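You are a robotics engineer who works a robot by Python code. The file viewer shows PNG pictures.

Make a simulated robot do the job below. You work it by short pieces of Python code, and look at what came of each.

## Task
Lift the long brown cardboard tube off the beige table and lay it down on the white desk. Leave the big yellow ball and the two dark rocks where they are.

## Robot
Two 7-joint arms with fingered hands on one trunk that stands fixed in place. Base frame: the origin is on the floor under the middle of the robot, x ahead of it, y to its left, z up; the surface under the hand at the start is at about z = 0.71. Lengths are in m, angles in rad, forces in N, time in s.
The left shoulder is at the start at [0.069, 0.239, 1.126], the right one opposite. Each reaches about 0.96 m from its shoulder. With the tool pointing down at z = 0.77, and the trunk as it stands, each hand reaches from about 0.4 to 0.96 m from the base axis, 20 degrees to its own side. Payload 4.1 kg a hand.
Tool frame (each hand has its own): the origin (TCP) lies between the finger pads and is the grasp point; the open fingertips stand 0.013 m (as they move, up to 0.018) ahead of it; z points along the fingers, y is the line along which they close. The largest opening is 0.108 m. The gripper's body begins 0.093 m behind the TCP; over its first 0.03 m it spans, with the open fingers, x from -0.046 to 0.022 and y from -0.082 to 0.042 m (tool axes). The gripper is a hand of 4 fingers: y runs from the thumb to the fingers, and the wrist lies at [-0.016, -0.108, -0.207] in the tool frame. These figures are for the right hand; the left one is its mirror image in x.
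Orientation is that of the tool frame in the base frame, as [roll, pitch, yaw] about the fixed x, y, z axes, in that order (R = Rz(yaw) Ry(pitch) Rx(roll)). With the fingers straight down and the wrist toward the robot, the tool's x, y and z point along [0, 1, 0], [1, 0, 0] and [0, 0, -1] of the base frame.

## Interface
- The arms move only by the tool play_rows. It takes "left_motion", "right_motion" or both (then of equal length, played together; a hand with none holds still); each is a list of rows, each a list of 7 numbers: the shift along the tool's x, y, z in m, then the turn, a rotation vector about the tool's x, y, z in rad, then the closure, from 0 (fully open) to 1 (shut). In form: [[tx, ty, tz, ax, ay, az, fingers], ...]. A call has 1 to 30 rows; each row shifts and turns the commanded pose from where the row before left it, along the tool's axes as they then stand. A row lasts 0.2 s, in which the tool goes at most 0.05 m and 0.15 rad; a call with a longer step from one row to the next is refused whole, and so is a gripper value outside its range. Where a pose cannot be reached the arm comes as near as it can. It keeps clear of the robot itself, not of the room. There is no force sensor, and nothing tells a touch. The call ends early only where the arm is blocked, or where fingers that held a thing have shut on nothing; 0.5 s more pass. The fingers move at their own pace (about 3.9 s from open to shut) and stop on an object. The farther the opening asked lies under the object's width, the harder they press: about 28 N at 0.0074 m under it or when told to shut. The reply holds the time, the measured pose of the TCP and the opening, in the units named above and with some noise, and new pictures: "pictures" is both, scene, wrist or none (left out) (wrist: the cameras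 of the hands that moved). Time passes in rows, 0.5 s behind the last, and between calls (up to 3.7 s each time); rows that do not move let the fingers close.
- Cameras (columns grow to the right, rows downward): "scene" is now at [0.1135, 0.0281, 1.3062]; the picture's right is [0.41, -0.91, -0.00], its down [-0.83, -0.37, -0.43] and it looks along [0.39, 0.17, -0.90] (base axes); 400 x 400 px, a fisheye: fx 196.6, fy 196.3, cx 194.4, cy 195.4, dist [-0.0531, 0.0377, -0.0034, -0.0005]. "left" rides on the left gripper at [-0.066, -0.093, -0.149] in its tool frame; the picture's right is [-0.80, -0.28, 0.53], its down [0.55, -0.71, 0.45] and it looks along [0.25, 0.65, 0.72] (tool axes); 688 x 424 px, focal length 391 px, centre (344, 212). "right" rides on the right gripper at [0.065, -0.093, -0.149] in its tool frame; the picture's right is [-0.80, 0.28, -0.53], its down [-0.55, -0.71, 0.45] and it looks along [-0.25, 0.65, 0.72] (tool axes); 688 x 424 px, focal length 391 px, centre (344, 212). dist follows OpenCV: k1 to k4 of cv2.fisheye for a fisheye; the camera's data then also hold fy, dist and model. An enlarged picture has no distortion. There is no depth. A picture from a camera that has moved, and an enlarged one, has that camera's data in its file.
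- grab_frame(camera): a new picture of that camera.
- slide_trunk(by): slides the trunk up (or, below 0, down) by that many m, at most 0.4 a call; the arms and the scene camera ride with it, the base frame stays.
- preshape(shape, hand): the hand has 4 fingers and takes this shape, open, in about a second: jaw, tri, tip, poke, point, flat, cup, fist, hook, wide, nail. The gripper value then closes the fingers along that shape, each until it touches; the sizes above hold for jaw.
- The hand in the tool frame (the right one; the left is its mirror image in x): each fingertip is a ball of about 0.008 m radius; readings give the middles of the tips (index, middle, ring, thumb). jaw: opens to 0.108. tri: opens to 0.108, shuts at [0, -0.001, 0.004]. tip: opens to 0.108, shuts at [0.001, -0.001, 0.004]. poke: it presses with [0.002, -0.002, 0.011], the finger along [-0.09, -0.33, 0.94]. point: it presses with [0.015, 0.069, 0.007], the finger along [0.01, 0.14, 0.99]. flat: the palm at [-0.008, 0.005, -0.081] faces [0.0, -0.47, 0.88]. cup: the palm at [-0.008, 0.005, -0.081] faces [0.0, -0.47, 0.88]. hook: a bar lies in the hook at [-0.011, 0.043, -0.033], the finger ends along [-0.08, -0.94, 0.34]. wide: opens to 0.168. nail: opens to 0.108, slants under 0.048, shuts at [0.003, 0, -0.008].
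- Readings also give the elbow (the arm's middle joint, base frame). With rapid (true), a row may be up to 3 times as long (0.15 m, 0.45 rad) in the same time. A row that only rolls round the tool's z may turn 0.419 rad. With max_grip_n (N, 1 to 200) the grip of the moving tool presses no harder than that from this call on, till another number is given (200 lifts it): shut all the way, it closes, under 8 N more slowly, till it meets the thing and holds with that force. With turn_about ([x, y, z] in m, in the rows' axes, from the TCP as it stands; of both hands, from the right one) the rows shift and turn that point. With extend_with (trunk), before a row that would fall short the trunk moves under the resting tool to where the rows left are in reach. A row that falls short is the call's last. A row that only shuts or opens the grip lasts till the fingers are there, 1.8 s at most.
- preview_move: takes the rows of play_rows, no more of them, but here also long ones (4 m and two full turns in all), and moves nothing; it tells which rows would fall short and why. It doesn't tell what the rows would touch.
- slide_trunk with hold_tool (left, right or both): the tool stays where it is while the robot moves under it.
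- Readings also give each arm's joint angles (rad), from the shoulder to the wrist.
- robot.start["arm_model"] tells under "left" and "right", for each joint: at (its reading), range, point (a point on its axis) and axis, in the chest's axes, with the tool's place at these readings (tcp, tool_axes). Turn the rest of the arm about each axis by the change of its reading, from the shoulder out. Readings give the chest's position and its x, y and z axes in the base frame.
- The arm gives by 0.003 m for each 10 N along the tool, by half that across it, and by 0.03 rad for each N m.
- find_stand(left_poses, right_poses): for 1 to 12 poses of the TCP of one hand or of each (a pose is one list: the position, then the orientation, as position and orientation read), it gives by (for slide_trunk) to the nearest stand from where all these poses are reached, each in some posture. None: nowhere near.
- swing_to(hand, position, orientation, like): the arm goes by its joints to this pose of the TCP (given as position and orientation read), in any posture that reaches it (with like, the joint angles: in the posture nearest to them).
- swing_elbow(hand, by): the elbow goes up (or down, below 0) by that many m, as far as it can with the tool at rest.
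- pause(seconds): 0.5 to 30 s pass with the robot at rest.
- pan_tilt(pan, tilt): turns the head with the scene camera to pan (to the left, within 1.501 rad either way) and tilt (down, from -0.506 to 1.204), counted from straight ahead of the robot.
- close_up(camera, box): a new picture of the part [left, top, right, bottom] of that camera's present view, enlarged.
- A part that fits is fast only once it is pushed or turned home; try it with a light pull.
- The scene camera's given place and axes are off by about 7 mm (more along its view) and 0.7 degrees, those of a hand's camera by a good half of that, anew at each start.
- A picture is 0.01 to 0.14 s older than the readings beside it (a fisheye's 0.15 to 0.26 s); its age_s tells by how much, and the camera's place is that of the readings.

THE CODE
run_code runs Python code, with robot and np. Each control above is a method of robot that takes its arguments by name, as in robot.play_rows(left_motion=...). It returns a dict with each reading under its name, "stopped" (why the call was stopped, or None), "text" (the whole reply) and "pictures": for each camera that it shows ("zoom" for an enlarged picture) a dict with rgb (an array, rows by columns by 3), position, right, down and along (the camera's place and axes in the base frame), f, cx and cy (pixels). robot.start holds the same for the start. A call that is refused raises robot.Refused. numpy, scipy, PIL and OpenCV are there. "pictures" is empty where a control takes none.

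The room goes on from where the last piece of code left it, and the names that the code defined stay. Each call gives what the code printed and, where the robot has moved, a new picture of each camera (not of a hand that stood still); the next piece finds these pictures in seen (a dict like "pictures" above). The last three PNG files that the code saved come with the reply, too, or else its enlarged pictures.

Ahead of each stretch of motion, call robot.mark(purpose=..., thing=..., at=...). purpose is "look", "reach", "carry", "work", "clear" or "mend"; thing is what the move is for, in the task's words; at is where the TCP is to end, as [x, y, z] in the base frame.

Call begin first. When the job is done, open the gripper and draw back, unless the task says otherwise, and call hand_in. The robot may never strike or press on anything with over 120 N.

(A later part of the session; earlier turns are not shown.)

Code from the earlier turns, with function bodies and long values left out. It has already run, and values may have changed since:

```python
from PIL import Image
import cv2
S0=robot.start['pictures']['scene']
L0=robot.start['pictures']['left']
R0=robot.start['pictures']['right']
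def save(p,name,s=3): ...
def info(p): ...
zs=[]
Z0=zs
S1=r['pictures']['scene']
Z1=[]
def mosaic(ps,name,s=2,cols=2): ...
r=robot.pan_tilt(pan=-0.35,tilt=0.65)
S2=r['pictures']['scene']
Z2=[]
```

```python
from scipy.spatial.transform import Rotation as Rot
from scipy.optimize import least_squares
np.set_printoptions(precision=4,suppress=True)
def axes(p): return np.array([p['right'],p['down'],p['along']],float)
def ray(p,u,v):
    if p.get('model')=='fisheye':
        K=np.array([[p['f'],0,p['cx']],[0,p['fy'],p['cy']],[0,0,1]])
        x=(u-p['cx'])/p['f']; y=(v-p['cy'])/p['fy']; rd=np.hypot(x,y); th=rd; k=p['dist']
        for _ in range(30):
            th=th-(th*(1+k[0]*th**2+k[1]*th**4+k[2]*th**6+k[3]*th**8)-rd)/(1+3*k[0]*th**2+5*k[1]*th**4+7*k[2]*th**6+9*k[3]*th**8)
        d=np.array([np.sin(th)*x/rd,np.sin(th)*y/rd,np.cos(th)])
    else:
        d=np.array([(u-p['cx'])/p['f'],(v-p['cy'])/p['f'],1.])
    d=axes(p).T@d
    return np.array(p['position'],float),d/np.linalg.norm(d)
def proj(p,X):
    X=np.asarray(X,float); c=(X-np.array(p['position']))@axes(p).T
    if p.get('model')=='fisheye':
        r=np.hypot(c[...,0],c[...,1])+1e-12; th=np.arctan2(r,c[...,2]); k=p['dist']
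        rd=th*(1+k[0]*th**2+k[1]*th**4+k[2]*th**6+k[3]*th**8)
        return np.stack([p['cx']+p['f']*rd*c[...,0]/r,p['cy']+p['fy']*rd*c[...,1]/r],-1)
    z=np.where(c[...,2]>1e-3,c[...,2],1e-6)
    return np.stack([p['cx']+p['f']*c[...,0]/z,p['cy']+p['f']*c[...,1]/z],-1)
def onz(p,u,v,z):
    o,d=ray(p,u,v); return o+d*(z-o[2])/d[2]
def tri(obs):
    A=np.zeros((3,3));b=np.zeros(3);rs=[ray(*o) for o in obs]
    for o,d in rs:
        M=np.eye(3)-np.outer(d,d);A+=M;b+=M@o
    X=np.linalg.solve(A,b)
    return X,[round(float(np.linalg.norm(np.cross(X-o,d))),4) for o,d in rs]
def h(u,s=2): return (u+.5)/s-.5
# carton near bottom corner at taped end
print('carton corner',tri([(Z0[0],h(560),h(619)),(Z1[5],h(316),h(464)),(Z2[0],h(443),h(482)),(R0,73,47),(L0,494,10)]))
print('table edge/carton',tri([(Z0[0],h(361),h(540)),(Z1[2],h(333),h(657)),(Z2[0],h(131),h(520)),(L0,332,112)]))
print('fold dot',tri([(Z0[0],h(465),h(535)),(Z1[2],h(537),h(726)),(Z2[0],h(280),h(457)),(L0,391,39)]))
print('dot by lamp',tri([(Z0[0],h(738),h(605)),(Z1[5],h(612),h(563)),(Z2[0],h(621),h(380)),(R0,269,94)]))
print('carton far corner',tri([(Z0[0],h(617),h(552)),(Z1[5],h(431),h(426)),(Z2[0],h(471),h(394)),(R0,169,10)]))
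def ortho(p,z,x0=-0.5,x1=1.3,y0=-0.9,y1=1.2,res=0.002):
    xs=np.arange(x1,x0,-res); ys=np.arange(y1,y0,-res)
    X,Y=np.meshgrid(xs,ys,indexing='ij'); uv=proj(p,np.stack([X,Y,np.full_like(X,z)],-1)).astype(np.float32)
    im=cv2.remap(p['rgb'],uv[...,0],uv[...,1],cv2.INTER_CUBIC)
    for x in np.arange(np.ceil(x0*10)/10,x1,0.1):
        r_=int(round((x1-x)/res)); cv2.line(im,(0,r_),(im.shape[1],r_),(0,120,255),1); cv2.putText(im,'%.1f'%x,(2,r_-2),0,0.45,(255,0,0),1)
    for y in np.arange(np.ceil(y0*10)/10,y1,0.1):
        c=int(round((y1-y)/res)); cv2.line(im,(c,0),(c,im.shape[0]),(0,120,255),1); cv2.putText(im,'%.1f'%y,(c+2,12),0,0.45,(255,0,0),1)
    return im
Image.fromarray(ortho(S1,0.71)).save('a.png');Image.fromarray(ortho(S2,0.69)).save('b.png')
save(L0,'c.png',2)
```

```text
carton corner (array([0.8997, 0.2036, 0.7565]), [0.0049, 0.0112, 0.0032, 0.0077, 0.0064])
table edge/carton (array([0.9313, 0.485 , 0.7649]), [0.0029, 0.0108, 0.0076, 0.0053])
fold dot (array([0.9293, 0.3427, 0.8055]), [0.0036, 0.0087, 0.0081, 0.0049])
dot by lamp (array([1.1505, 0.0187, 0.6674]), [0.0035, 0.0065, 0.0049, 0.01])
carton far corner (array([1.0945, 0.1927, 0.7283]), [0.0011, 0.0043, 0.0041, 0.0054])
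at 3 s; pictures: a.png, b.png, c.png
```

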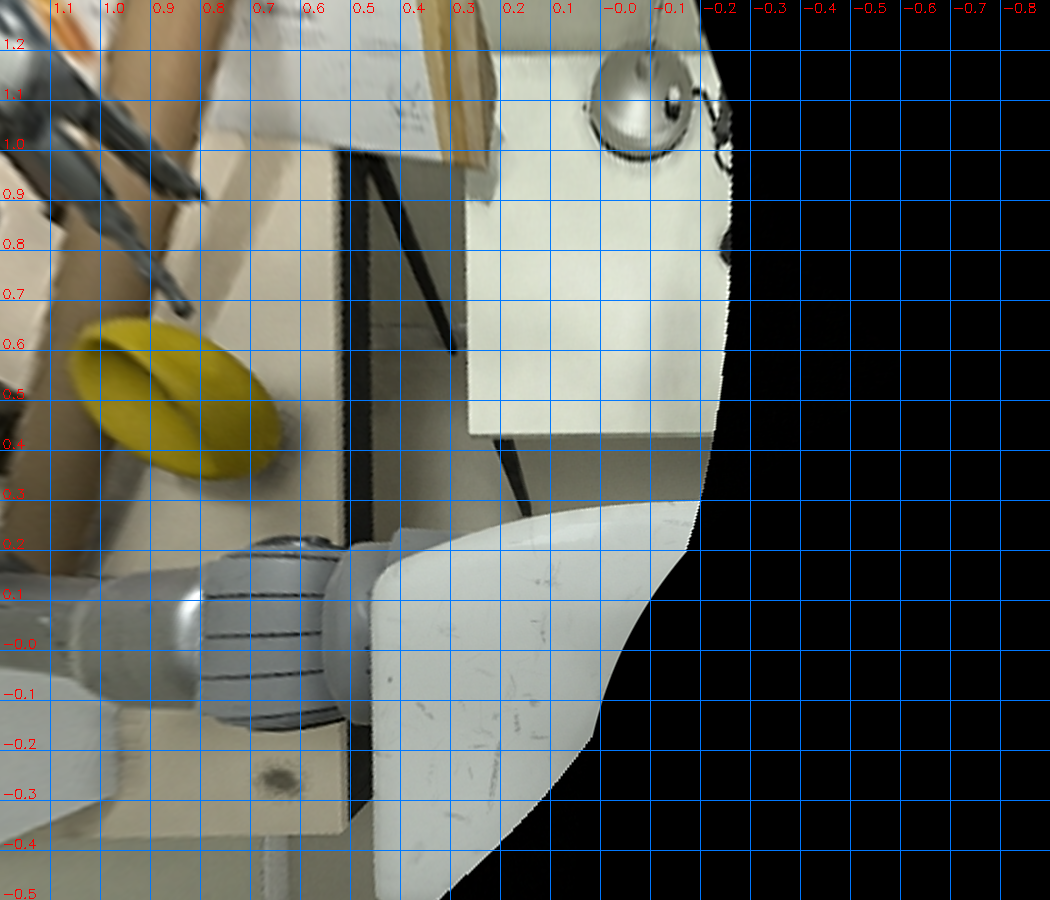

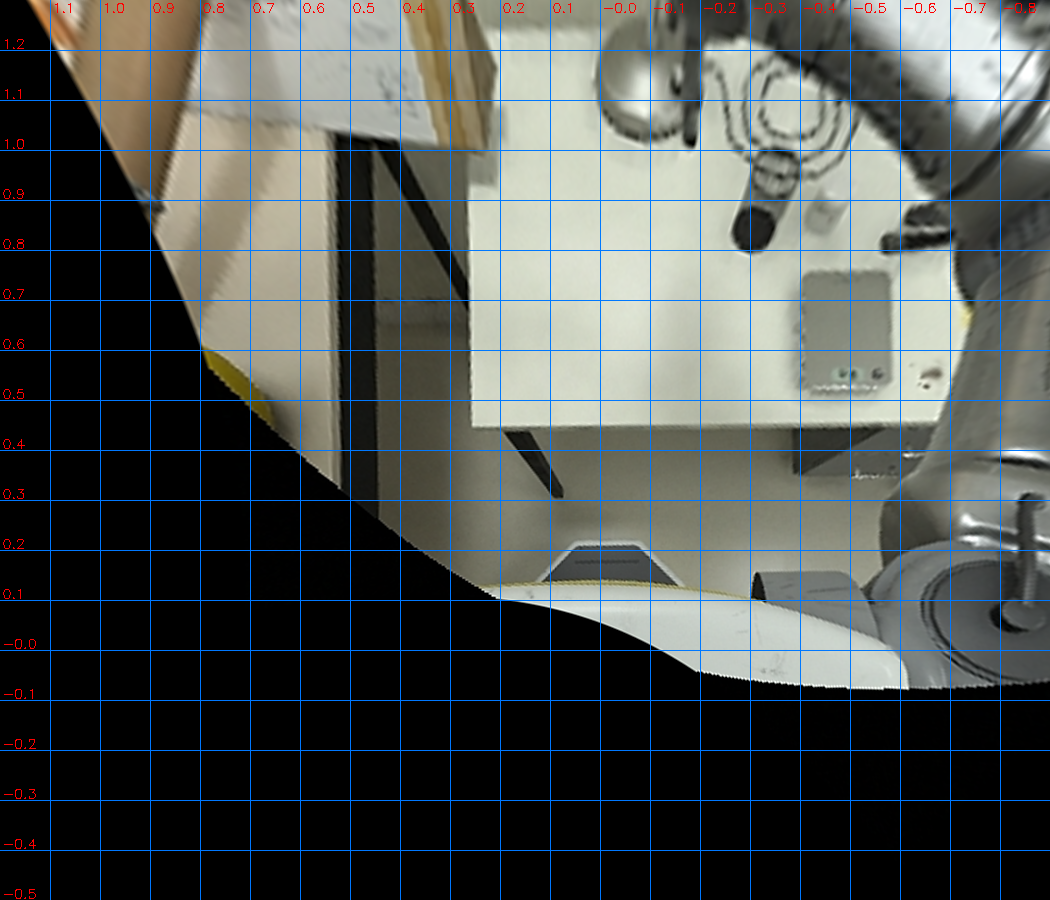

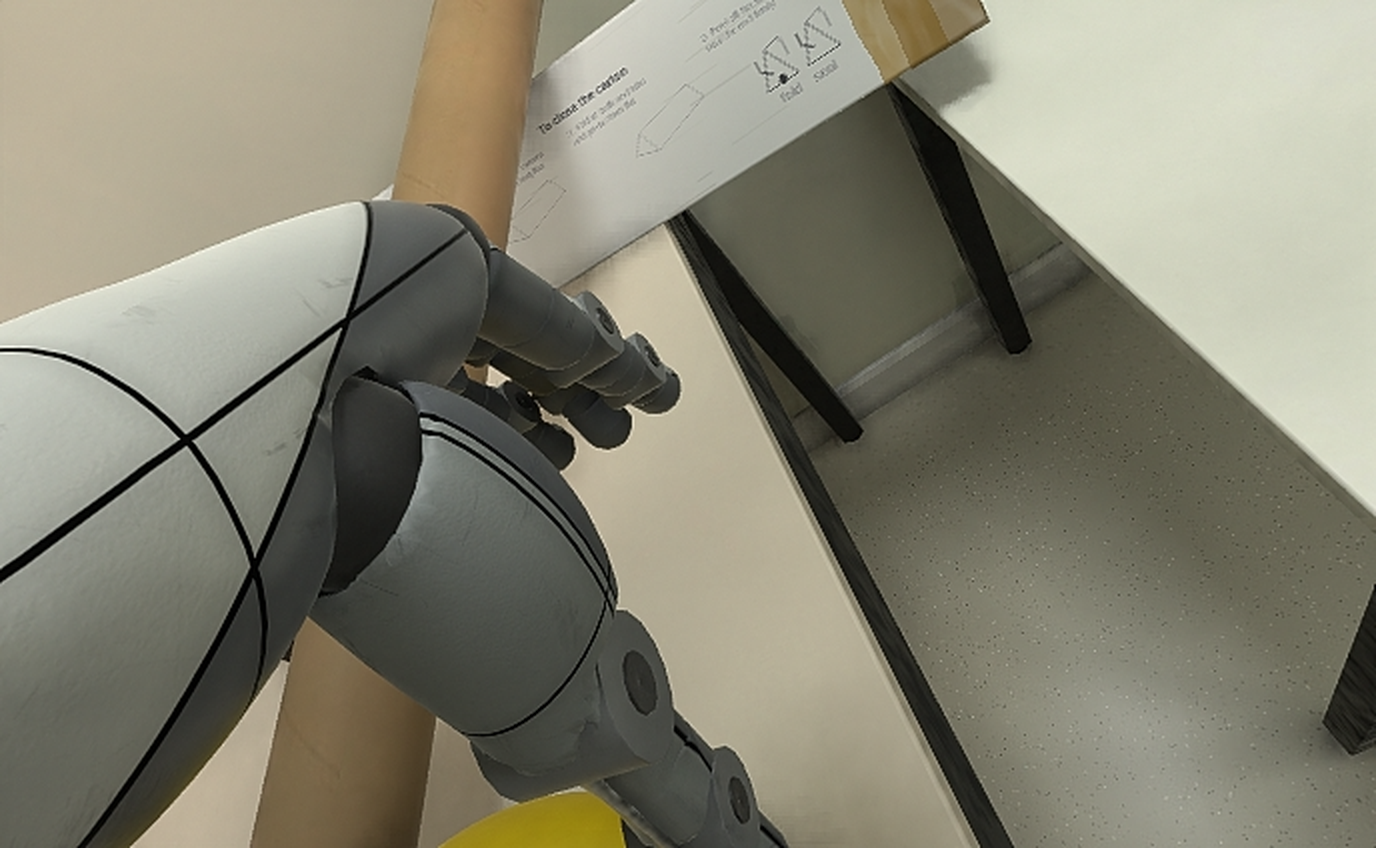

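```python
def H(p,pts,s=2,ox=0): return [(p,h(u-ox,s),h(v,s)) for u,v in pts]
edges=[]
edges+=H(Z0[0],[(404,237),(238,334),(105,410),(0,471),(432,333),(364,376),(205,472),(15,586)])
edges+=H(Z1[0],[(310,373),(460,355),(790,312),(230,529),(650,481)])
edges+=H(Z1[1],[(810,412),(1230,362),(1155,526),(1480,489)],ox=800)
edges+=H(Z1[2],[(70,404),(295,375),(610,336),(65,515),(460,470),(612,451)])
edgesL=H(L0,[(434,2),(393,190),(543,2),(510,240),(289,660),(251,845),(435,720),(418,845)])
def cylres(q,E):
    a=np.array([0.2,q[0],q[1]]);b=np.array([1.0,q[2],q[3]]);u=(b-a)/np.linalg.norm(b-a);res=[]
    for e in E:
        o,d=ray(*e);n=np.cross(d,u);n/=np.linalg.norm(n);res.append(abs((o-a)@n)-q[4])
    return np.array(res)
s=least_squares(cylres,[0.95,0.8,0.6,0.93,0.04],args=(edges+edgesL,));print(s.x,s.fun)
q=s.x;a=np.array([0.2,q[0],q[1]]);b=np.array([1.0,q[2],q[3]]);u=(b-a)/np.linalg.norm(b-a);print(u)
def along(e,a,u):
    o,d=ray(*e);t=np.linalg.lstsq(np.array([u,-d]).T,o-a,rcond=None)[0];return t[0],a+u*t[0]
for e in H(Z0[0],[(406,236),(434,331)])+H(Z1[2],[(615,336),(618,450)])+H(Z1[0],[(215,500)])+H(Z0[1],[(268,690)])+H(Z1[3],[(1310,500)],ox=800): print(along(e,a,u))
for nm,e in dict(box1=(Z1[3],h(1070-800),h(645)),box2=(Z1[3],h(1258-800),h(592))).items(): print(nm,onz(*e,0.75))
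```

```text
[0.9446 0.8081 0.5285 0.9321 0.0402] [-0.0023 -0.0018 -0.0003  0.0001  0.0016  0.0023  0.0007 -0.0016 -0.0007
 -0.0009  0.0005  0.0006  0.0004  0.0001 -0.0007  0.0002  0.0001  0.0006
  0.0016  0.0018 -0.0021 -0.0021 -0.0033 -0.0005  0.      0.0012  0.0024
  0.0016  0.0008 -0.0006  0.0002]
[ 0.8789 -0.4572  0.1362]
(np.float64(1.020235796420112), array([1.0967, 0.4782, 0.9471]))
(np.float64(1.0204368713337253), array([1.0968, 0.4781, 0.9471]))
(np.float64(1.0101959814673238), array([1.0878, 0.4828, 0.9457]))
(np.float64(1.0168356760219275), array([1.0937, 0.4798, 0.9466]))
(np.float64(-0.061802908691658005), array([0.1457, 0.9729, 0.7997]))
(np.float64(-0.08043492865728329), array([0.1293, 0.9814, 0.7971]))
(np.float64(-0.26553266419374094), array([-0.0334,  1.066 ,  0.7719]))
box1 [-0.2559  0.9014  0.75  ]
box2 [-0.0963  0.9021  0.75  ]
at 3 s; pictures: none, as the robot has not moved
```

```python
AM=robot.start['arm_model']
def fk(hand,q,chest=None,cax=None,full=False):
    m=AM[hand]; R=np.eye(3); t=np.zeros(3); pts=[]
    for i in range(7):
        p=np.array(m['point'][i]); ax=np.array(m['axis'][i]); ax=ax/np.linalg.norm(ax)
        pts.append(R@p+t)
        Ri=Rot.from_rotvec(ax*(q[i]-m['at'][i])).as_matrix()
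        t=R@(p-Ri@p)+t; R=R@Ri
    P=R@np.array(m['tcp'])+t; A=R@np.array(m['tool_axes']).T
    c=np.array(robot.start['chest position']) if chest is None else np.array(chest)
    C=np.array(robot.start['chest axes']).T if cax is None else np.array(cax).T
    if full: return C@P+c,C@A,np.array(pts)@C.T+c
    return C@P+c,C@A
print(fk('left',robot.start['left_joint angles']))
def ik(hand,P,R,q0,chest=None,w=0.01):
    rg=np.array(AM[hand]['range']); q0=np.clip(q0,rg[:,0]+.031,rg[:,1]-.031)
    def f(q):
        p,A=fk(hand,q,chest); return np.r_[(p-P)*3,Rot.from_matrix(A@R.T).as_rotvec(),w*(q-q0)]
    s=least_squares(f,q0,bounds=(rg[:,0]+.03,rg[:,1]-.03)); return s.x,np.linalg.norm(s.fun[:3])/3,np.linalg.norm(s.fun[3:6])
def pose(r,hand): return np.array(r[hand+'_position']),Rot.from_euler('xyz',r[hand+'_orientation']).as_matrix()
# side view of hand in tool plane
PL,RL=pose(r,'left')
ys=np.arange(-0.14,0.12,0.0003); zs_=np.arange(-0.16,0.06,0.0003)
Zg,Yg=np.meshgrid(zs_,ys,indexing='ij'); X=PL+Yg[...,None]*RL[:,1]+Zg[...,None]*RL[:,2]
uv=proj(Z1[1],X).astype(np.float32); im=cv2.remap(Z1[1]['rgb'],uv[...,0],uv[...,1],cv2.INTER_CUBIC)
def px(y,z): return (int((y+0.14)/0.0003),int((z+0.16)/0.0003))
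cv2.circle(im,px(0,-0.01),int(0.04/0.0003),(255,0,0),1); cv2.circle(im,px(0,0),3,(255,0,0),-1)
for t_ in r['left_fingertips']:
    o=np.array(Z1[1]['position']); W=PL+RL@np.array(t_); ot=RL.T@(o-PL); dt=np.array(t_)-ot; pp=ot+dt*(-ot[0]/dt[0])
    cv2.circle(im,px(pp[1],pp[2]),int(0.008/0.0003),(0,255,0),1)
Image.fromarray(im).save('a.png')
def ortho_multi(ps,z,x0,x1,y0,y1,res,grid=True):
    xs=np.arange(x1,x0,-res); ys=np.arange(y1,y0,-res)
    X,Y=np.meshgrid(xs,ys,indexing='ij'); im=np.zeros(X.shape+(3,),np.uint8)
    for p in ps:
        uv=proj(p,np.stack([X,Y,np.full_like(X,z)],-1)).astype(np.float32)
        ok=(uv[...,0]>0)&(uv[...,1]>0)&(uv[...,0]<p['rgb'].shape[1]-1)&(uv[...,1]<p['rgb'].shape[0]-1)
        im[ok]=cv2.remap(p['rgb'],uv[...,0],uv[...,1],cv2.INTER_CUBIC)[ok]
    if grid:
      for x in np.arange(np.ceil(x0*10)/10,x1,0.1):
        r_=int(round((x1-x)/res)); cv2.line(im,(0,r_),(im.shape[1],r_),(0,120,255),1); cv2.putText(im,'%.1f'%x,(2,r_-2),0,0.45,(255,0,0),1)
      for y in np.arange(np.ceil(y0*10)/10,y1,0.1):
        c=int(round((y1-y)/res)); cv2.line(im,(c,0),(c,im.shape[0]),(0,120,255),1); cv2.putText(im,'%.1f'%y,(c+2,12),0,0.45,(255,0,0),1)
    return im
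Image.fromarray(ortho_multi([S2,Z2[0],Z2[2],Z2[1]],0.71,0.1,1.3,-1.3,0.6,0.00125)).save('b.png')
```

```text
(array([0.4713, 0.4583, 1.0106]), array([[ 0.0021,  1.    ,  0.0004],
       [ 1.    , -0.002 ,  0.0006],
       [ 0.0006,  0.0004, -1.    ]]))
at 3 s; pictures: a.png, b.png
```

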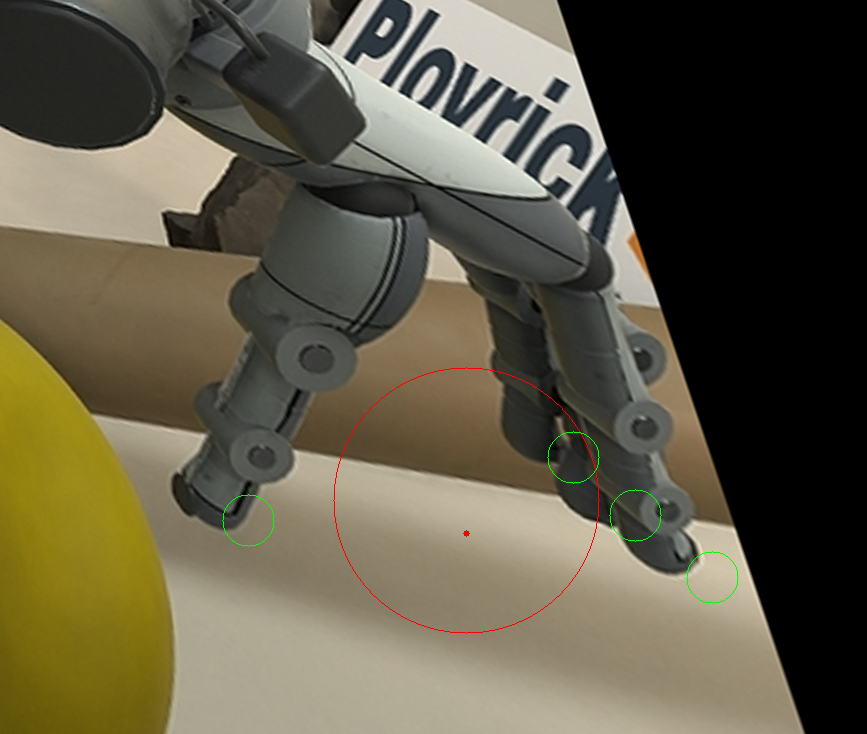

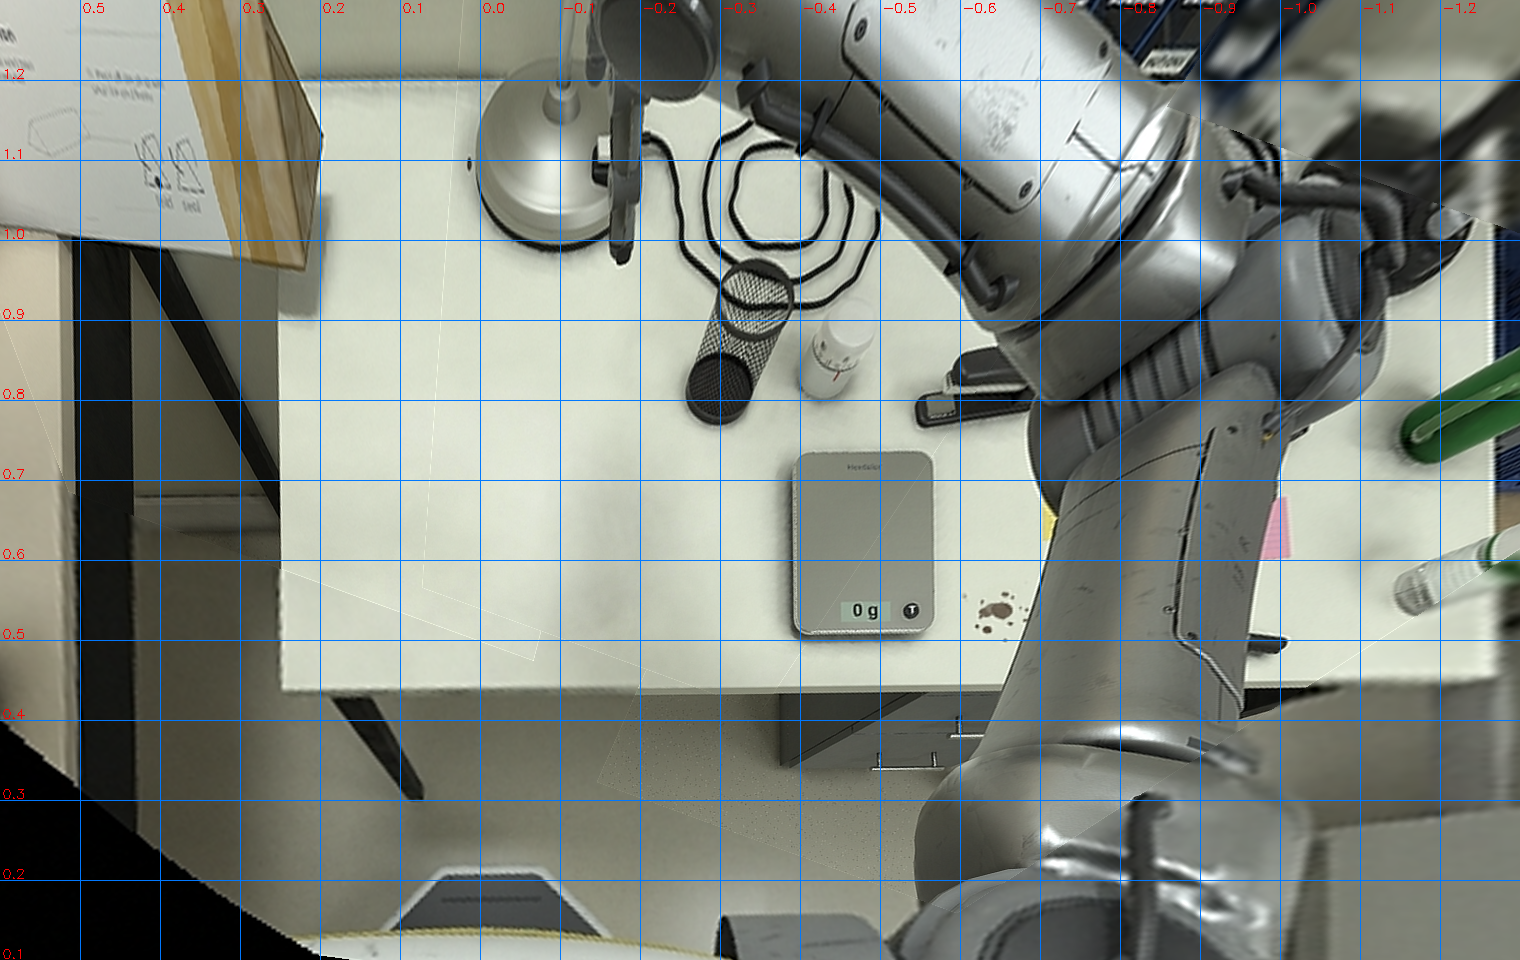

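```python
bp=H(Z1[0],[(648,570),(680,440),(790,367),(700,705),(790,772)])+H(Z1[1],[(980,440),(1150,520),(1197,660),(1160,790),(810,503)],ox=800)+H(Z1[4],[(560,50),(660,160),(780,191)])+H(Z0[1],[(450,605),(500,560),(595,645),(540,693),(565,585),(475,665)])+H(L0,[(442,845),(500,811),(580,792)])
def sres(q): 
    return [np.linalg.norm(np.cross(q[:3]-ray(*e)[0],ray(*e)[1]))-q[3] for e in bp]
s=least_squares(sres,[0.4,0.7,0.85,0.1]);print('ball',s.x,np.abs(s.fun).max()); BALL=s.x
print('rock1',[onz(*e,0.79) for e in H(Z1[0],[(455,310),(705,240),(690,320)])])
print('rock2',[onz(*e,0.79) for e in H(Z1[1],[(1232,330),(1300,262),(1240,358)],ox=800)+H(Z0[0],[(40,445),(5,410)])])
print('lamp joint',tri([(S0,h(953,3),h(62,3)),(Z2[3],h(175),h(511))]))
for e in H(Z2[3],[(975,511),(1005,248),(1067,455),(1195,310)],ox=800):
    o,d=ray(*e); print([o+d*(x-o[0])/d[0] for x in (0.8,0.95,1.1)])
for e in [(R0,338,112),(R0,436,0)]:
    o,d=ray(*e); print([o+d*(x-o[0])/d[0] for x in (1.0,1.05,1.1,1.15)])
def frame(u,tilt=0):
    x=-np.array(u)/np.linalg.norm(u); z=np.array([0,0,-1.]); z-=x*(z@x); z/=np.linalg.norm(z); y=np.cross(z,x)
    return np.array([x,y,z]).T@Rot.from_rotvec([tilt,0,0]).as_matrix()
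C=a+u*0.44;print(C)
q0=np.array(robot.start['left_joint angles'])
for dz in (0,0.1,0.2):
  ch=np.array(robot.start['chest position'])+[0,0,dz]
  for tilt in (0,):
    qg,e1,e2=ik('left',C-[0,0,0.012],frame(u,tilt),q0,ch); print(dz,tilt,'grasp',qg,round(e1,4),round(e2,3),fk('left',qg,ch,full=True)[2][3])
    for hd,P in ((-148,[0.68,-0.16,0.74]),(-125,[0.58,-0.12,0.74]),(-116,[0.6,-0.05,0.74]),(32,[0.68,-0.16,0.74]),(0,[0.6,0.1,0.74]),(15,[0.6,-0.03,0.74])):
        uu=[np.cos(np.radians(hd)),np.sin(np.radians(hd)),0]
        qq,e1,e2=ik('left',np.array(P),frame(uu,tilt),qg,ch); print('   ',hd,qq,round(e1,4),round(e2,3),fk('left',qq,ch,full=True)[2][3])
```

```text
ball [0.416  0.6814 0.8209 0.1092] 0.004499695518518712
rock1 [array([0.327 , 1.0912, 0.79  ]), array([0.5115, 1.1071, 0.79  ]), array([0.458 , 1.0092, 0.79  ])]
rock2 [array([0.7674, 0.9722, 0.79  ]), array([0.8714, 1.0388, 0.79  ]), array([0.7496, 0.9362, 0.79  ]), array([0.8996, 0.9389, 0.79  ]), array([0.9507, 1.0363, 0.79  ])]
lamp joint (array([ 1.2221, -0.1064,  1.2031]), [0.0015, 0.0015])
[array([ 0.8   , -0.0761,  1.2592]), array([ 0.95  , -0.0865,  1.2397]), array([ 1.1   , -0.097 ,  1.2203])]
[array([ 0.8   , -0.1334,  1.4382]), array([ 0.95  , -0.1569,  1.4595]), array([ 1.1   , -0.1804,  1.4809])]
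[array([ 0.8   , -0.1687,  1.3016]), array([ 0.95  , -0.2003,  1.2917]), array([ 1.1   , -0.2318,  1.2819])]
[array([ 0.8   , -0.2959,  1.4073]), array([ 0.95  , -0.3564,  1.4216]), array([ 1.1   , -0.417 ,  1.4359])]
[array([ 1.    , -0.0879,  0.8325]), array([ 1.05  , -0.0937,  0.7953]), array([ 1.1   , -0.0995,  0.7581]), array([ 1.15  , -0.1054,  0.7209])]
[array([ 1.    , -0.0918,  1.0128]), array([ 1.05  , -0.0981,  0.9968]), array([ 1.1   , -0.1043,  0.9808]), array([ 1.15  , -0.1106,  0.9647])]
[0.5867 0.7435 0.868 ]
0 0 grasp [ 0.2668  1.1388 -0.0345  1.4618  0.6149 -1.3373  1.1459] 0.0001 0.0 [0.1764 0.5808 0.9819]
    -148 [ 0.9506  0.0624 -0.8659  1.2342  0.744  -1.0882  0.0579] 0.0001 0.0 [0.4003 0.1858 0.9134]
    -125 [ 0.7355  0.1777 -1.0187  1.7263  0.3209 -1.3583  0.7235] 0.0 0.0 [0.3521 0.2464 0.8532]
    -116 [ 0.6838  0.2821 -0.9618  1.7999  0.2895 -1.4002  0.7944] 0.0 0.0 [0.3418 0.2904 0.8485]
    32 [ 1.4906 -0.3694 -1.4399  0.2436  1.4534 -1.8237  2.972 ] 0.0652 0.141 [ 0.3743 -0.0121  1.0499]
    0 [ 1.2153  0.4529 -1.4556  1.6183  1.1759 -1.9771  2.972 ] 0.0077 0.022 [0.4534 0.2992 1.0233]
    15 [ 1.3428 -0.0402 -1.4423  0.8671  1.3278 -1.9771  2.972 ] 0.0287 0.056 [0.436  0.1058 1.0235]
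0.1 0 grasp [ 0.2364  0.9944 -0.065   1.3334  0.4834 -1.1761  1.1356] 0.0001 0.0 [0.1775 0.5541 1.0309]
    -148 [ 0.8763 -0.0384 -0.8664  0.9693  0.7124 -0.8895 -0.0962] 0.0001 0.0 [0.3736 0.1556 0.9881]
    -125 [ 0.5979  0.1126 -1.0317  1.5093  0.1953 -1.1384  0.6458] 0.0 0.0 [0.3071 0.2322 0.9161]
    -116 [ 0.5487  0.21   -0.97    1.5838  0.1575 -1.1768  0.7231] 0.0 0.0 [0.2967 0.2731 0.911 ]
    32 [ 1.3417 -0.3714 -1.5321  0.2535  1.4302 -1.6704  2.972 ] 0.085 0.184 [0.3667 0.0011 1.1045]
    0 [ 0.9566  0.3146 -1.3483  1.4056  0.829  -1.9771  2.8416] 0.0002 0.0 [0.4075 0.2757 1.0216]
    15 [ 1.0461 -0.125  -1.2047  0.8011  0.8257 -1.9771  2.9242] 0.0004 0.0 [0.3883 0.1061 1.0298]
0.2 0 grasp [ 0.2608  0.8558 -0.1037  1.1054  0.3729 -0.9686  1.1153] 0.0001 0.0 [0.1928 0.52   1.0913]
    -148 [ 1.0052 -0.2035 -1.1204  0.3832  1.1993 -0.5129 -0.4045] 0.004 0.005 [0.3697 0.0831 1.1199]
    -125 [ 0.5129  0.0188 -1.0185  1.199   0.1003 -0.8697  0.5907] 0.0 0.0 [0.2744 0.2023 0.9972]
    -116 [ 0.4657  0.1134 -0.954   1.2815  0.0536 -0.9098  0.6785] 0.0 0.0 [0.2654 0.2418 0.9903]
    32 [ 1.1971 -0.3714 -1.6074  0.2491  1.389  -1.513   2.972 ] 0.1131 0.237 [0.3531 0.0141 1.1626]
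    0 [ 0.584  -0.1479 -0.5684  0.8178 -0.2727 -1.7607  2.2581] 0.0 0.0 [0.2929 0.1437 1.0205]
    15 [ 1.1126 -0.2968 -1.8525  0.3657  1.4056 -1.5501  2.8524] 0.0153 0.031 [0.3568 0.0472 1.1323]
at 3 s; pictures: none, as the robot has not moved
```

```python
for z in (0.67,0.69,0.71,0.73,0.75):
    print(z,'desk edge L0',onz(L0,h(1374),h(514),z)[:2],onz(L0,h(945),h(117),z)[:2],'scene',onz(Z2[0],h(367),h(798),z)[:2],onz(Z2[0],h(405),h(520),z)[:2],'| table edge L0',onz(L0,h(665),h(224),z)[:2],onz(L0,h(968),h(845),z)[:2],'scene',onz(Z0[0],h(361),h(540),z)[:2],onz(Z0[0],h(160),h(798),z)[:2])
def cu(cam,b): return robot.close_up(camera=cam,box=b)['pictures']['zoom']
ZL=[cu('left',[220,130,400,241]),cu('left',[320,0,520,123])]
ZR=[cu('right',[250,70,490,238]),cu('right',[0,0,200,123])]
mosaic(ZL+ZR,'a.png',1)
Z2+= [cu('scene',[135,165,175,205]),cu('scene',[65,175,110,220]),cu('scene',[80,285,155,345]),cu('scene',[200,180,240,220])]
mosaic(Z2[4:6],'b.png');mosaic(Z2[6:8],'c.png')
rS2=r
```

```text
0.67 desk edge L0 [0.5049 0.2419] [0.9453 0.2386] scene [0.6171 0.2658] [0.9581 0.2702] | table edge L0 [1.0742 0.5031] [0.4507 0.505 ] scene [1.0687 0.5628] [0.5291 0.5581]
0.69 desk edge L0 [0.4998 0.2482] [0.9222 0.245 ] scene [0.6031 0.257 ] [0.9339 0.2613] | table edge L0 [1.0457 0.4987] [0.4478 0.5006] scene [1.0387 0.546 ] [0.516  0.5414]
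0.71 desk edge L0 [0.4947 0.2545] [0.899  0.2514] scene [0.589  0.2482] [0.9097 0.2524] | table edge L0 [1.0173 0.4943] [0.4448 0.4961] scene [1.0087 0.5292] [0.503  0.5247]
0.73 desk edge L0 [0.4895 0.2608] [0.8758 0.2578] scene [0.5749 0.2395] [0.8855 0.2435] | table edge L0 [0.9888 0.4899] [0.4419 0.4916] scene [0.9786 0.5124] [0.4899 0.5081]
0.75 desk edge L0 [0.4844 0.267 ] [0.8526 0.2642] scene [0.5608 0.2307] [0.8613 0.2346] | table edge L0 [0.9604 0.4855] [0.439  0.4871] scene [0.9486 0.4956] [0.4768 0.4914]
at 3 s; pictures: a.png, b.png, c.png
```

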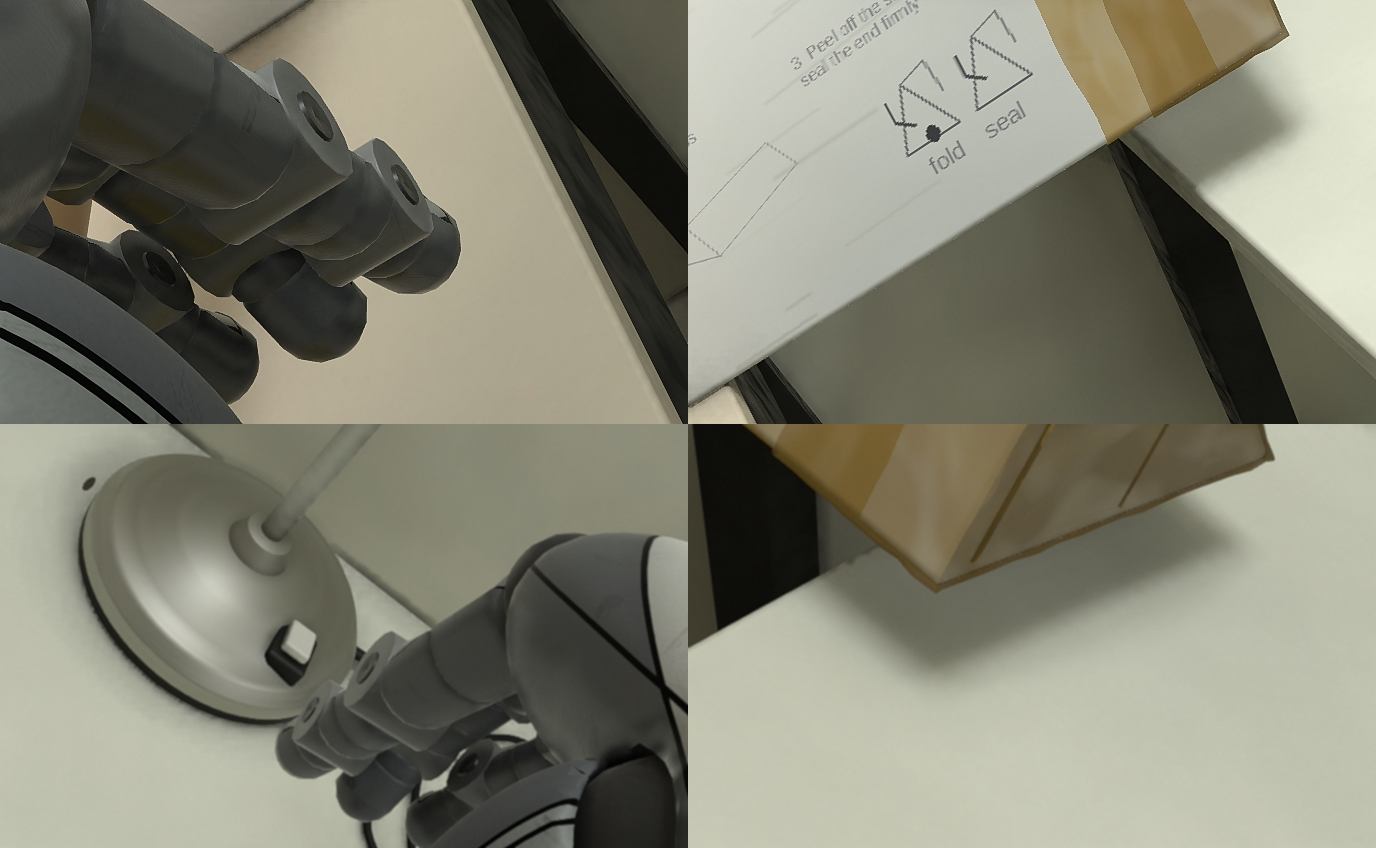

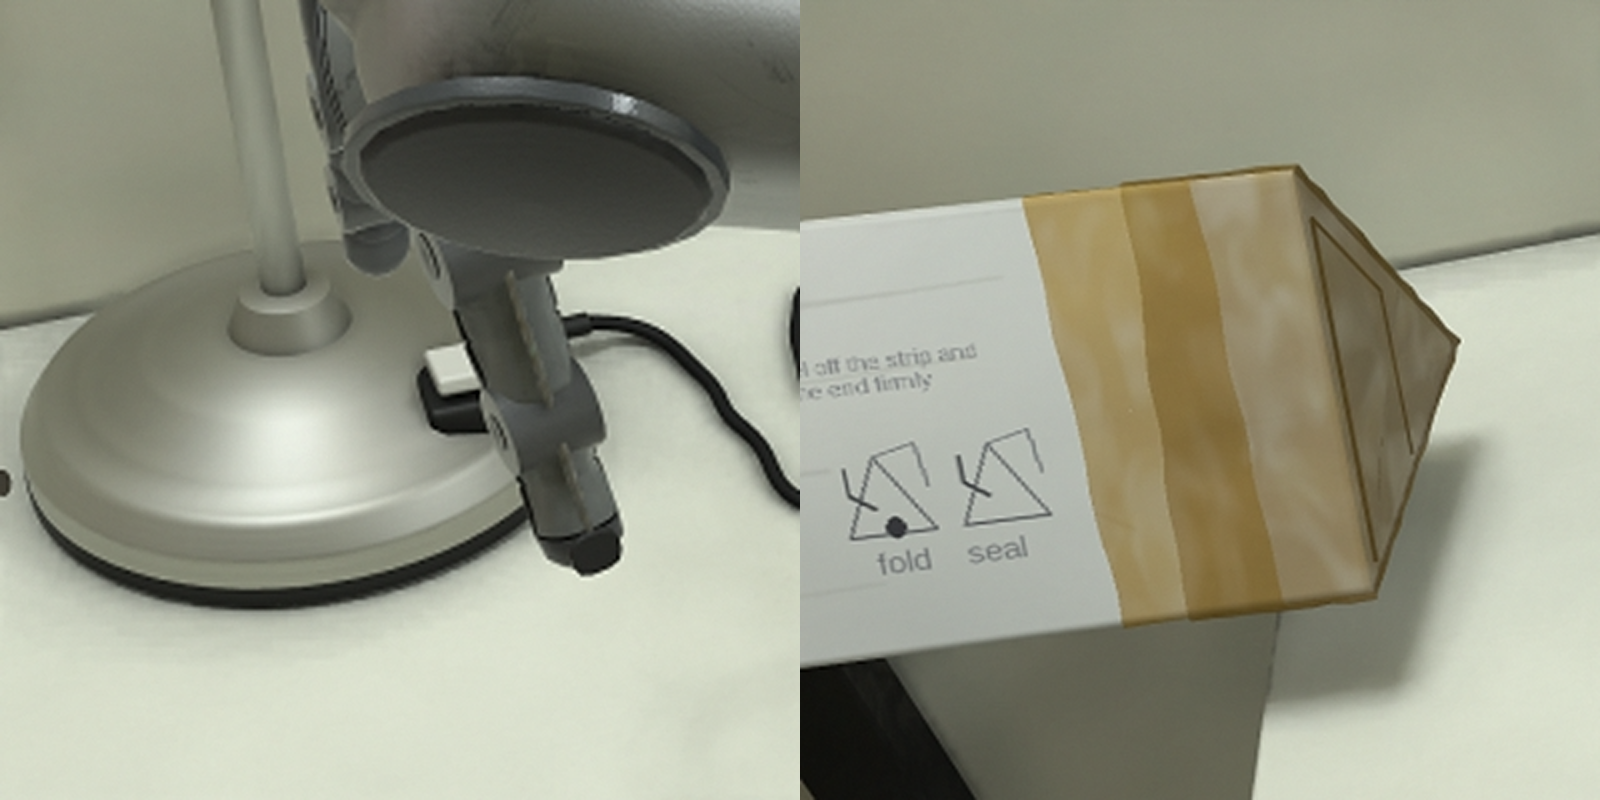

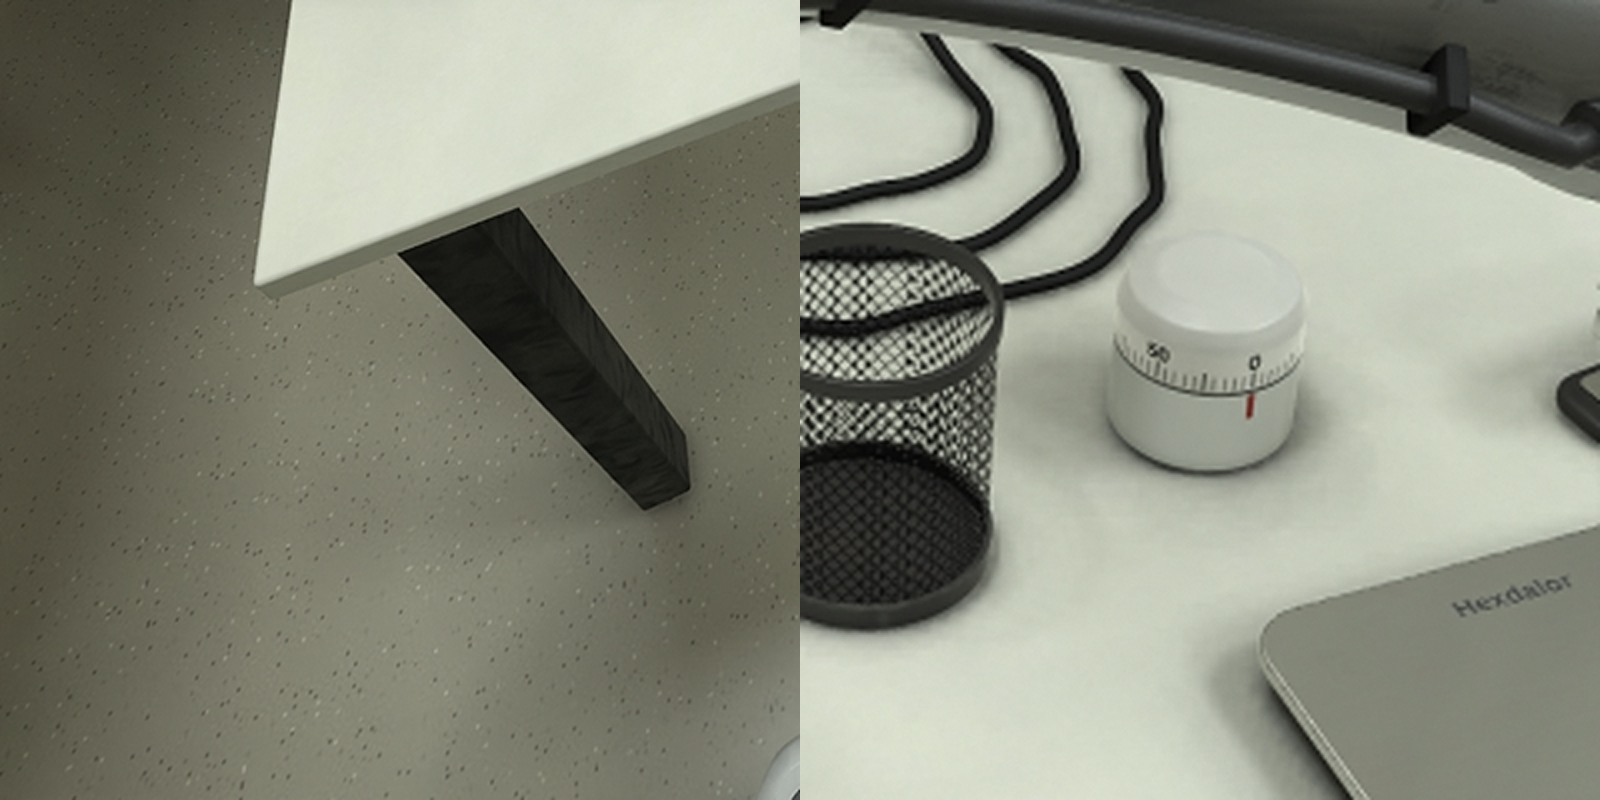

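```python
def tag(ps,cam,view):
    for p in ps: p['cam']=cam;p['view']=view
tag([S0]+Z0,'scene','s0');tag([S1]+Z1,'scene','s1');tag([S2]+Z2,'scene','s2');tag([L0],'left','l0');tag(ZL,'left','l1');tag([R0],'right','r0');tag(ZR,'right','r1')
def O(p,u,v,s=2,ox=0,oy=0): return (p,h(u-ox,s),h(v-oy,s))
PTS=dict(
 cc=[O(Z0[0],560,619),O(Z1[5],316,464),O(Z2[5],577,598),O(ZR[1],936,591,1,688,424),O(ZL[1],1289,34,1,688)],
 cf=[O(Z0[0],617,552),O(Z1[5],431,426),O(Z2[5],661,342),O(ZR[1],1274,460,1,688,424)],
 te=[O(Z0[0],361,540),O(Z1[2],333,657),O(Z2[0],131,520),O(L0,665,223)],
 fold=[O(Z0[0],465,535),O(Z1[2],537,726),O(Z2[5],96,527),O(L0,783,79),O(ZL[1],933,133,1,688)],
 tape=[O(Z0[0],500,593),O(Z1[5],244,406),O(Z2[5],324,627),O(ZL[1],1108,143,1,688)],
 dot=[O(Z0[0],738,605),O(Z1[5],612,563),O(Z2[4],3,484),O(ZR[0],89,484,1,0,424)],
 stem=[O(Z2[4],285,286),O(ZR[0],275,530,1,0,424)],
 foot=[O(Z2[6],645,511),O(L0,1352,754),O(S0,567,670,3)],
 corner=[O(Z2[6],255,286),O(S0,521,509,3),O(S1,769,787,3),O(Z0[1],748,736)],
)
ZK=dict(foot=0.0)
SAMEZ=[('dot','corner'),('cc','te'),('cc','cf'),('cc','tape')]
def tipw(r,hand,i):
    P,R=pose(r,hand); T=np.array([[0.009,0.0615,0.004],[-0.01,0.062,0.004],[-0.028,0.062,0],[-0.007,-0.061,0.002]][i])
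    if hand=='left':T=T*[-1,1,1]
    return P+R@T
KN=[(tipw(rS2,'left',0),O(ZL[0],413,249,1),0.001),(tipw(rS2,'left',1),O(ZL[0],321,317,1),0.001),(tipw(rS2,'left',2),O(ZL[0],216,363,1),0.001),
    (tipw(rS2,'right',0),O(ZR[0],308,748,1,0,424),0.001),(tipw(rS2,'right',1),O(ZR[0],367,791,1,0,424),0.001),
    (tipw(rS2,'right',0),O(Z2[4],377,244),0.0015),(tipw(rS2,'right',3),O(Z2[4],581,533),0.0015),
    (tipw(rS2,'left',3),O(Z1[1],440,563),0.0015),(tipw(rS2,'left',0),O(Z1[1],748,499),0.0015),(tipw(rS2,'left',2),O(Z1[1],683,444),0.0015)]
CAL={};VW={}
def cor(p):
    c=CAL.get(p['cam'],np.zeros(6)); v=VW.get(p.get('view'),np.zeros(6)); A=axes(p).T
    A2=A@Rot.from_rotvec(c[:3]+v[:3]).as_matrix(); q=dict(p); q['position']=np.array(p['position'])+A@(c[3:]+v[3:]); q['right'],q['down'],q['along']=A2.T; return q
def craw(e):
    o,d=ray(*e); A=axes(e[0]).T; return o,A,np.linalg.solve(A,d),e[0]['cam'],e[0]['view']
def BA(extra=None,nx=0,x0=[]):
    names=list(PTS); cams=['scene','left','right']
    obs={n:[craw(e) for e in PTS[n]] for n in names}; kn=[(X,craw(e),s) for X,e,s in KN]
    ed=[craw(e) for e in EDG]; bl=[craw(e) for e in bp]; de=[craw(e) for e in DEDGE]; te=[craw(e) for e in TEDGE]
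    views=sorted({e[4] for n in names for e in obs[n]}|{e[4] for e in ed+bl+de+te}|{k[1][4] for k in kn})
    X0=np.concatenate([np.zeros(18+6*len(views))]+[tri(PTS[n])[0] for n in names]+[TQ,BALL,[0.255,0.255,0.49,0.49]])
    def un(x):
        C={c:x[6*i:6*i+6] for i,c in enumerate(cams)};V={v:x[18+6*i:24+6*i] for i,v in enumerate(views)};k=18+6*len(views)
        P={n:x[k+3*i:k+3*i+3] for i,n in enumerate(names)};k+=3*len(names);return C,V,P,x[k:k+5],x[k+5:k+9],x[k+9:]
    def f(x):
        C,V,P,tq,bq,eq=un(x);res=[];cache={}
        def rr(e):
            o,A,d,c,v=e
            if v not in cache: cache[v]=Rot.from_rotvec(C[c][:3]+V[v][:3]).as_matrix()
            return o+A@(C[c][3:]+V[v][3:]),A@cache[v]@d
        def perp(X,e):
            o,d=rr(e);w=X-o;return w-d*(w@d)/(d@d),np.linalg.norm(w)
        for c,(sr,sp) in zip(cams,[(.009,.006),(.005,.003),(.005,.003)]): res+=list(C[c][:3]/sr)+list(C[c][3:]/sp)
        for v in views: res+=list(V[v][:3]/.0015)+list(V[v][3:]/.0008)
        for n in names:
            for e in obs[n]: w,L=perp(P[n],e);res+=list(w/L/.002)
        for X,e,s_ in kn: res+=list(perp(X,e)[0]/s_)
        for n,z in ZK.items(): res.append((P[n][2]-z)/.002)
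        for m,n in SAMEZ: res.append((P[m][2]-P[n][2])/.002)
        a=np.array([0.2,tq[0],tq[1]]);u=np.array([1.0,tq[2],tq[3]])-a
        for e in ed: o,d=rr(e);n=np.cross(d,u);n/=np.linalg.norm(n);res.append((abs((o-a)@n)-tq[4])/.0015)
        for e in bl: res.append((np.linalg.norm(perp(bq[:3],e)[0])-bq[3])/.004)
        for E,z,(y1,y2) in ((de,P['corner'][2],eq[:2]),(te,P['te'][2],eq[2:])):
            for e in E: o,d=rr(e);X=o+d*(z-o[2])/d[2];res.append((X[1]-(y1+(y2-y1)*(X[0]-.45)/.5))/.0015)
        return np.array(res)
    s=least_squares(f,X0,x_scale=0.01);C,V,P,tq,bq,eq=un(s.x);CAL.update(C);VW.update(V)
    print('rms',np.sqrt(np.mean(s.fun**2)),np.abs(s.fun).max());print(C);print(P);print('tube',tq,'ball',bq,eq);return P,tq,bq
EDG=edges+edgesL;TQ=q
DEDGE=[O(L0,1374,514),O(L0,945,117),O(ZL[1],1374,358,1,688),O(Z2[0],367,798),O(Z2[0],405,520),O(Z2[6],291,2),O(Z2[6],255,284),O(Z2[5],451,798),O(ZR[1],689,646,1,688,424),O(Z0[0],430,798),O(Z1[5],802,595,2,800)]
TEDGE=[O(L0,665,224),O(L0,968,845),O(ZL[0],668,422,1),O(ZL[0],461,1,1),O(Z0[0],361,540),O(Z0[0],160,798),O(Z1[2],2,784),O(Z1[4],798,393)]
PW,TQ,BALL=BA()
```

```text
rms 0.5747575715035055 5.603746521448016
{'scene': array([-0.0002,  0.0121,  0.0068, -0.0035,  0.0036, -0.0078]), 'left': array([-0.0018,  0.005 , -0.005 ,  0.0014,  0.0003,  0.0002]), 'right': array([ 0.0005, -0.0012,  0.0004,  0.002 ,  0.0003, -0.0027])}
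{'cc': array([0.8968, 0.195 , 0.7588]), 'cf': array([1.0516, 0.1716, 0.7588]), 'te': array([0.9418, 0.4799, 0.7589]), 'fold': array([0.9412, 0.3371, 0.7988]), 'tape': array([0.911 , 0.2771, 0.7594]), 'dot': array([1.096 , 0.0065, 0.7062]), 'stem': array([ 1.1009, -0.1061,  0.7645]), 'foot': array([ 0.4679,  0.2185, -0.0002]), 'corner': array([0.4362, 0.2495, 0.7061])}
tube [0.9299 0.8129 0.5148 0.9351 0.0399] ball [0.405  0.646  0.8438 0.1045] [0.2496 0.2493 0.4819 0.4813]
at 3 s; pictures: none, as the robot has not moved
```

```python
from scipy.spatial.transform import Slerp
from scipy.interpolate import PchipInterpolator
def tubeax(tq):
    a=np.array([0.2,tq[0],tq[1]]);u=np.array([1.0,tq[2],tq[3]])-a;return a,u/np.linalg.norm(u)
a,u=tubeax(TQ)
def ce(e): return (cor(e[0]),e[1],e[2])
for e in H(Z0[0],[(406,236),(434,331)])+H(Z1[2],[(615,336),(618,450)])+H(Z0[1],[(268,690)]): print(along(ce(e),a,u))
def rows_from(P0,R0_,poses,grip):
    rows=[];P,R=P0,R0_
    for i,(Pn,Rn) in enumerate(poses):
        g=grip[i] if hasattr(grip,'__len__') else grip
        rows.append([*map(float,R.T@(Pn-P)),*map(float,Rot.from_matrix(R.T@Rn).as_rotvec()),float(g)]);P,R=Pn,Rn
    return rows
def ease(n): t=np.arange(1,n+1)/n; return 0.5-0.5*np.cos(np.pi*t)
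def line(P0,R0_,P1,R1,n):
    sl=Slerp([0,1],Rot.from_matrix([R0_,R1])); return [(P0+(P1-P0)*s,sl(min(s,1)).as_matrix()) for s in ease(n)]
def mx(rows): r_=np.array(rows); return np.linalg.norm(r_[:,:3],axis=1).max(),np.linalg.norm(r_[:,3:6],axis=1).max()
def p6(P,R): return [*map(float,P),*map(float,Rot.from_matrix(R).as_euler('xyz'))]
def hv(hd,sl=0): return np.array([np.cos(np.radians(hd))*np.cos(sl),np.sin(np.radians(hd))*np.cos(sl),np.sin(sl)])
RG=frame(u); C=a+u*0.45; print(C)
Ppre=C-RG[:,2]*0.11
print(robot.find_stand(left_poses=[p6(C+RG[:,2]*0.015,RG),p6(C+[0,0,0.18],RG),p6([0.69,-0.16,0.73],frame(hv(-146))),p6([0.69,-0.16,0.97],frame(hv(-146)))])['text'])
PL,RL=pose(rS2,'left');PR,RR=pose(rS2,'right')
dz=np.array([0,0,0.1])
seq=[(Ppre-dz,RG),(C+RG[:,2]*0.015-dz,RG),(C+[0,0,0.18]-dz,RG),(np.array([0.6,0.3,1.04])-dz,frame(hv(-80))),(np.array([0.69,-0.16,0.97])-dz,frame(hv(-146))),(np.array([0.69,-0.16,0.73])-dz,frame(hv(-146)))]
print(robot.preview_move(left_motion=rows_from(PL,RL,seq[:4],0))['text'])
RRp=Rot.from_rotvec([0,0,-0.7]).as_matrix()@RR; PRp=np.array([0.45,-0.72,1.03])
print(robot.preview_move(left_motion=rows_from(PL,RL,seq,0),right_motion=rows_from(PR,RR,[(PRp,RRp)]*6,0))['text'])
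for nm,e in dict(fan_top=O(S2,905,358,3),fan_base=O(Z2[2],470,25),bottle_top=O(S2,1050,515,3),bottle_base=O(S2,1015,603,3)).items(): print(nm,[onz(*ce(e),z) for z in (0.71,0.92,1.02)])
```

```text
(np.float64(1.01853597520343), array([1.0959, 0.465 , 0.9498]))
(np.float64(1.0190040275646965), array([1.0963, 0.4648, 0.9498]))
(np.float64(1.0182596517230749), array([1.0956, 0.4652, 0.9497]))
(np.float64(1.0245128059502746), array([1.1011, 0.4623, 0.9506]))
(np.float64(-0.07583640973416224), array([0.1333, 0.9645, 0.8027]))
[0.5958 0.7245 0.8734]
by: None
every row is in reach
left fingertips at the last pose, as now bent (base frame): [[0.662, 0.302, 0.938], [0.659, 0.32, 0.938], [0.656, 0.338, 0.942], [0.539, 0.296, 0.94]]
every row is in reach
left fingertips at the last pose, as now bent (base frame): [[0.716, -0.215, 0.627], [0.733, -0.205, 0.627], [0.748, -0.195, 0.631], [0.662, -0.105, 0.629]]
right fingertips at the last pose, as now bent (base frame): [[0.502, -0.752, 1.026], [0.491, -0.768, 1.026], [0.479, -0.781, 1.03], [0.399, -0.686, 1.028]]
fan_top [array([ 2.2896, -2.8012,  0.71  ]), array([ 1.5795, -1.8856,  0.92  ]), array([ 1.2413, -1.4496,  1.02  ])]
fan_base [array([ 0.96  , -1.1798,  0.71  ]), array([ 0.6883, -0.7988,  0.92  ]), array([ 0.5589, -0.6174,  1.02  ])]
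bottle_top [array([ 0.7581, -1.7767,  0.71  ]), array([ 0.5529, -1.1989,  0.92  ]), array([ 0.4552, -0.9238,  1.02  ])]
bottle_base [array([ 0.5359, -1.1764,  0.71  ]), array([ 0.404 , -0.7965,  0.92  ]), array([ 0.3412, -0.6156,  1.02  ])]
at 3 s; pictures: scene
```

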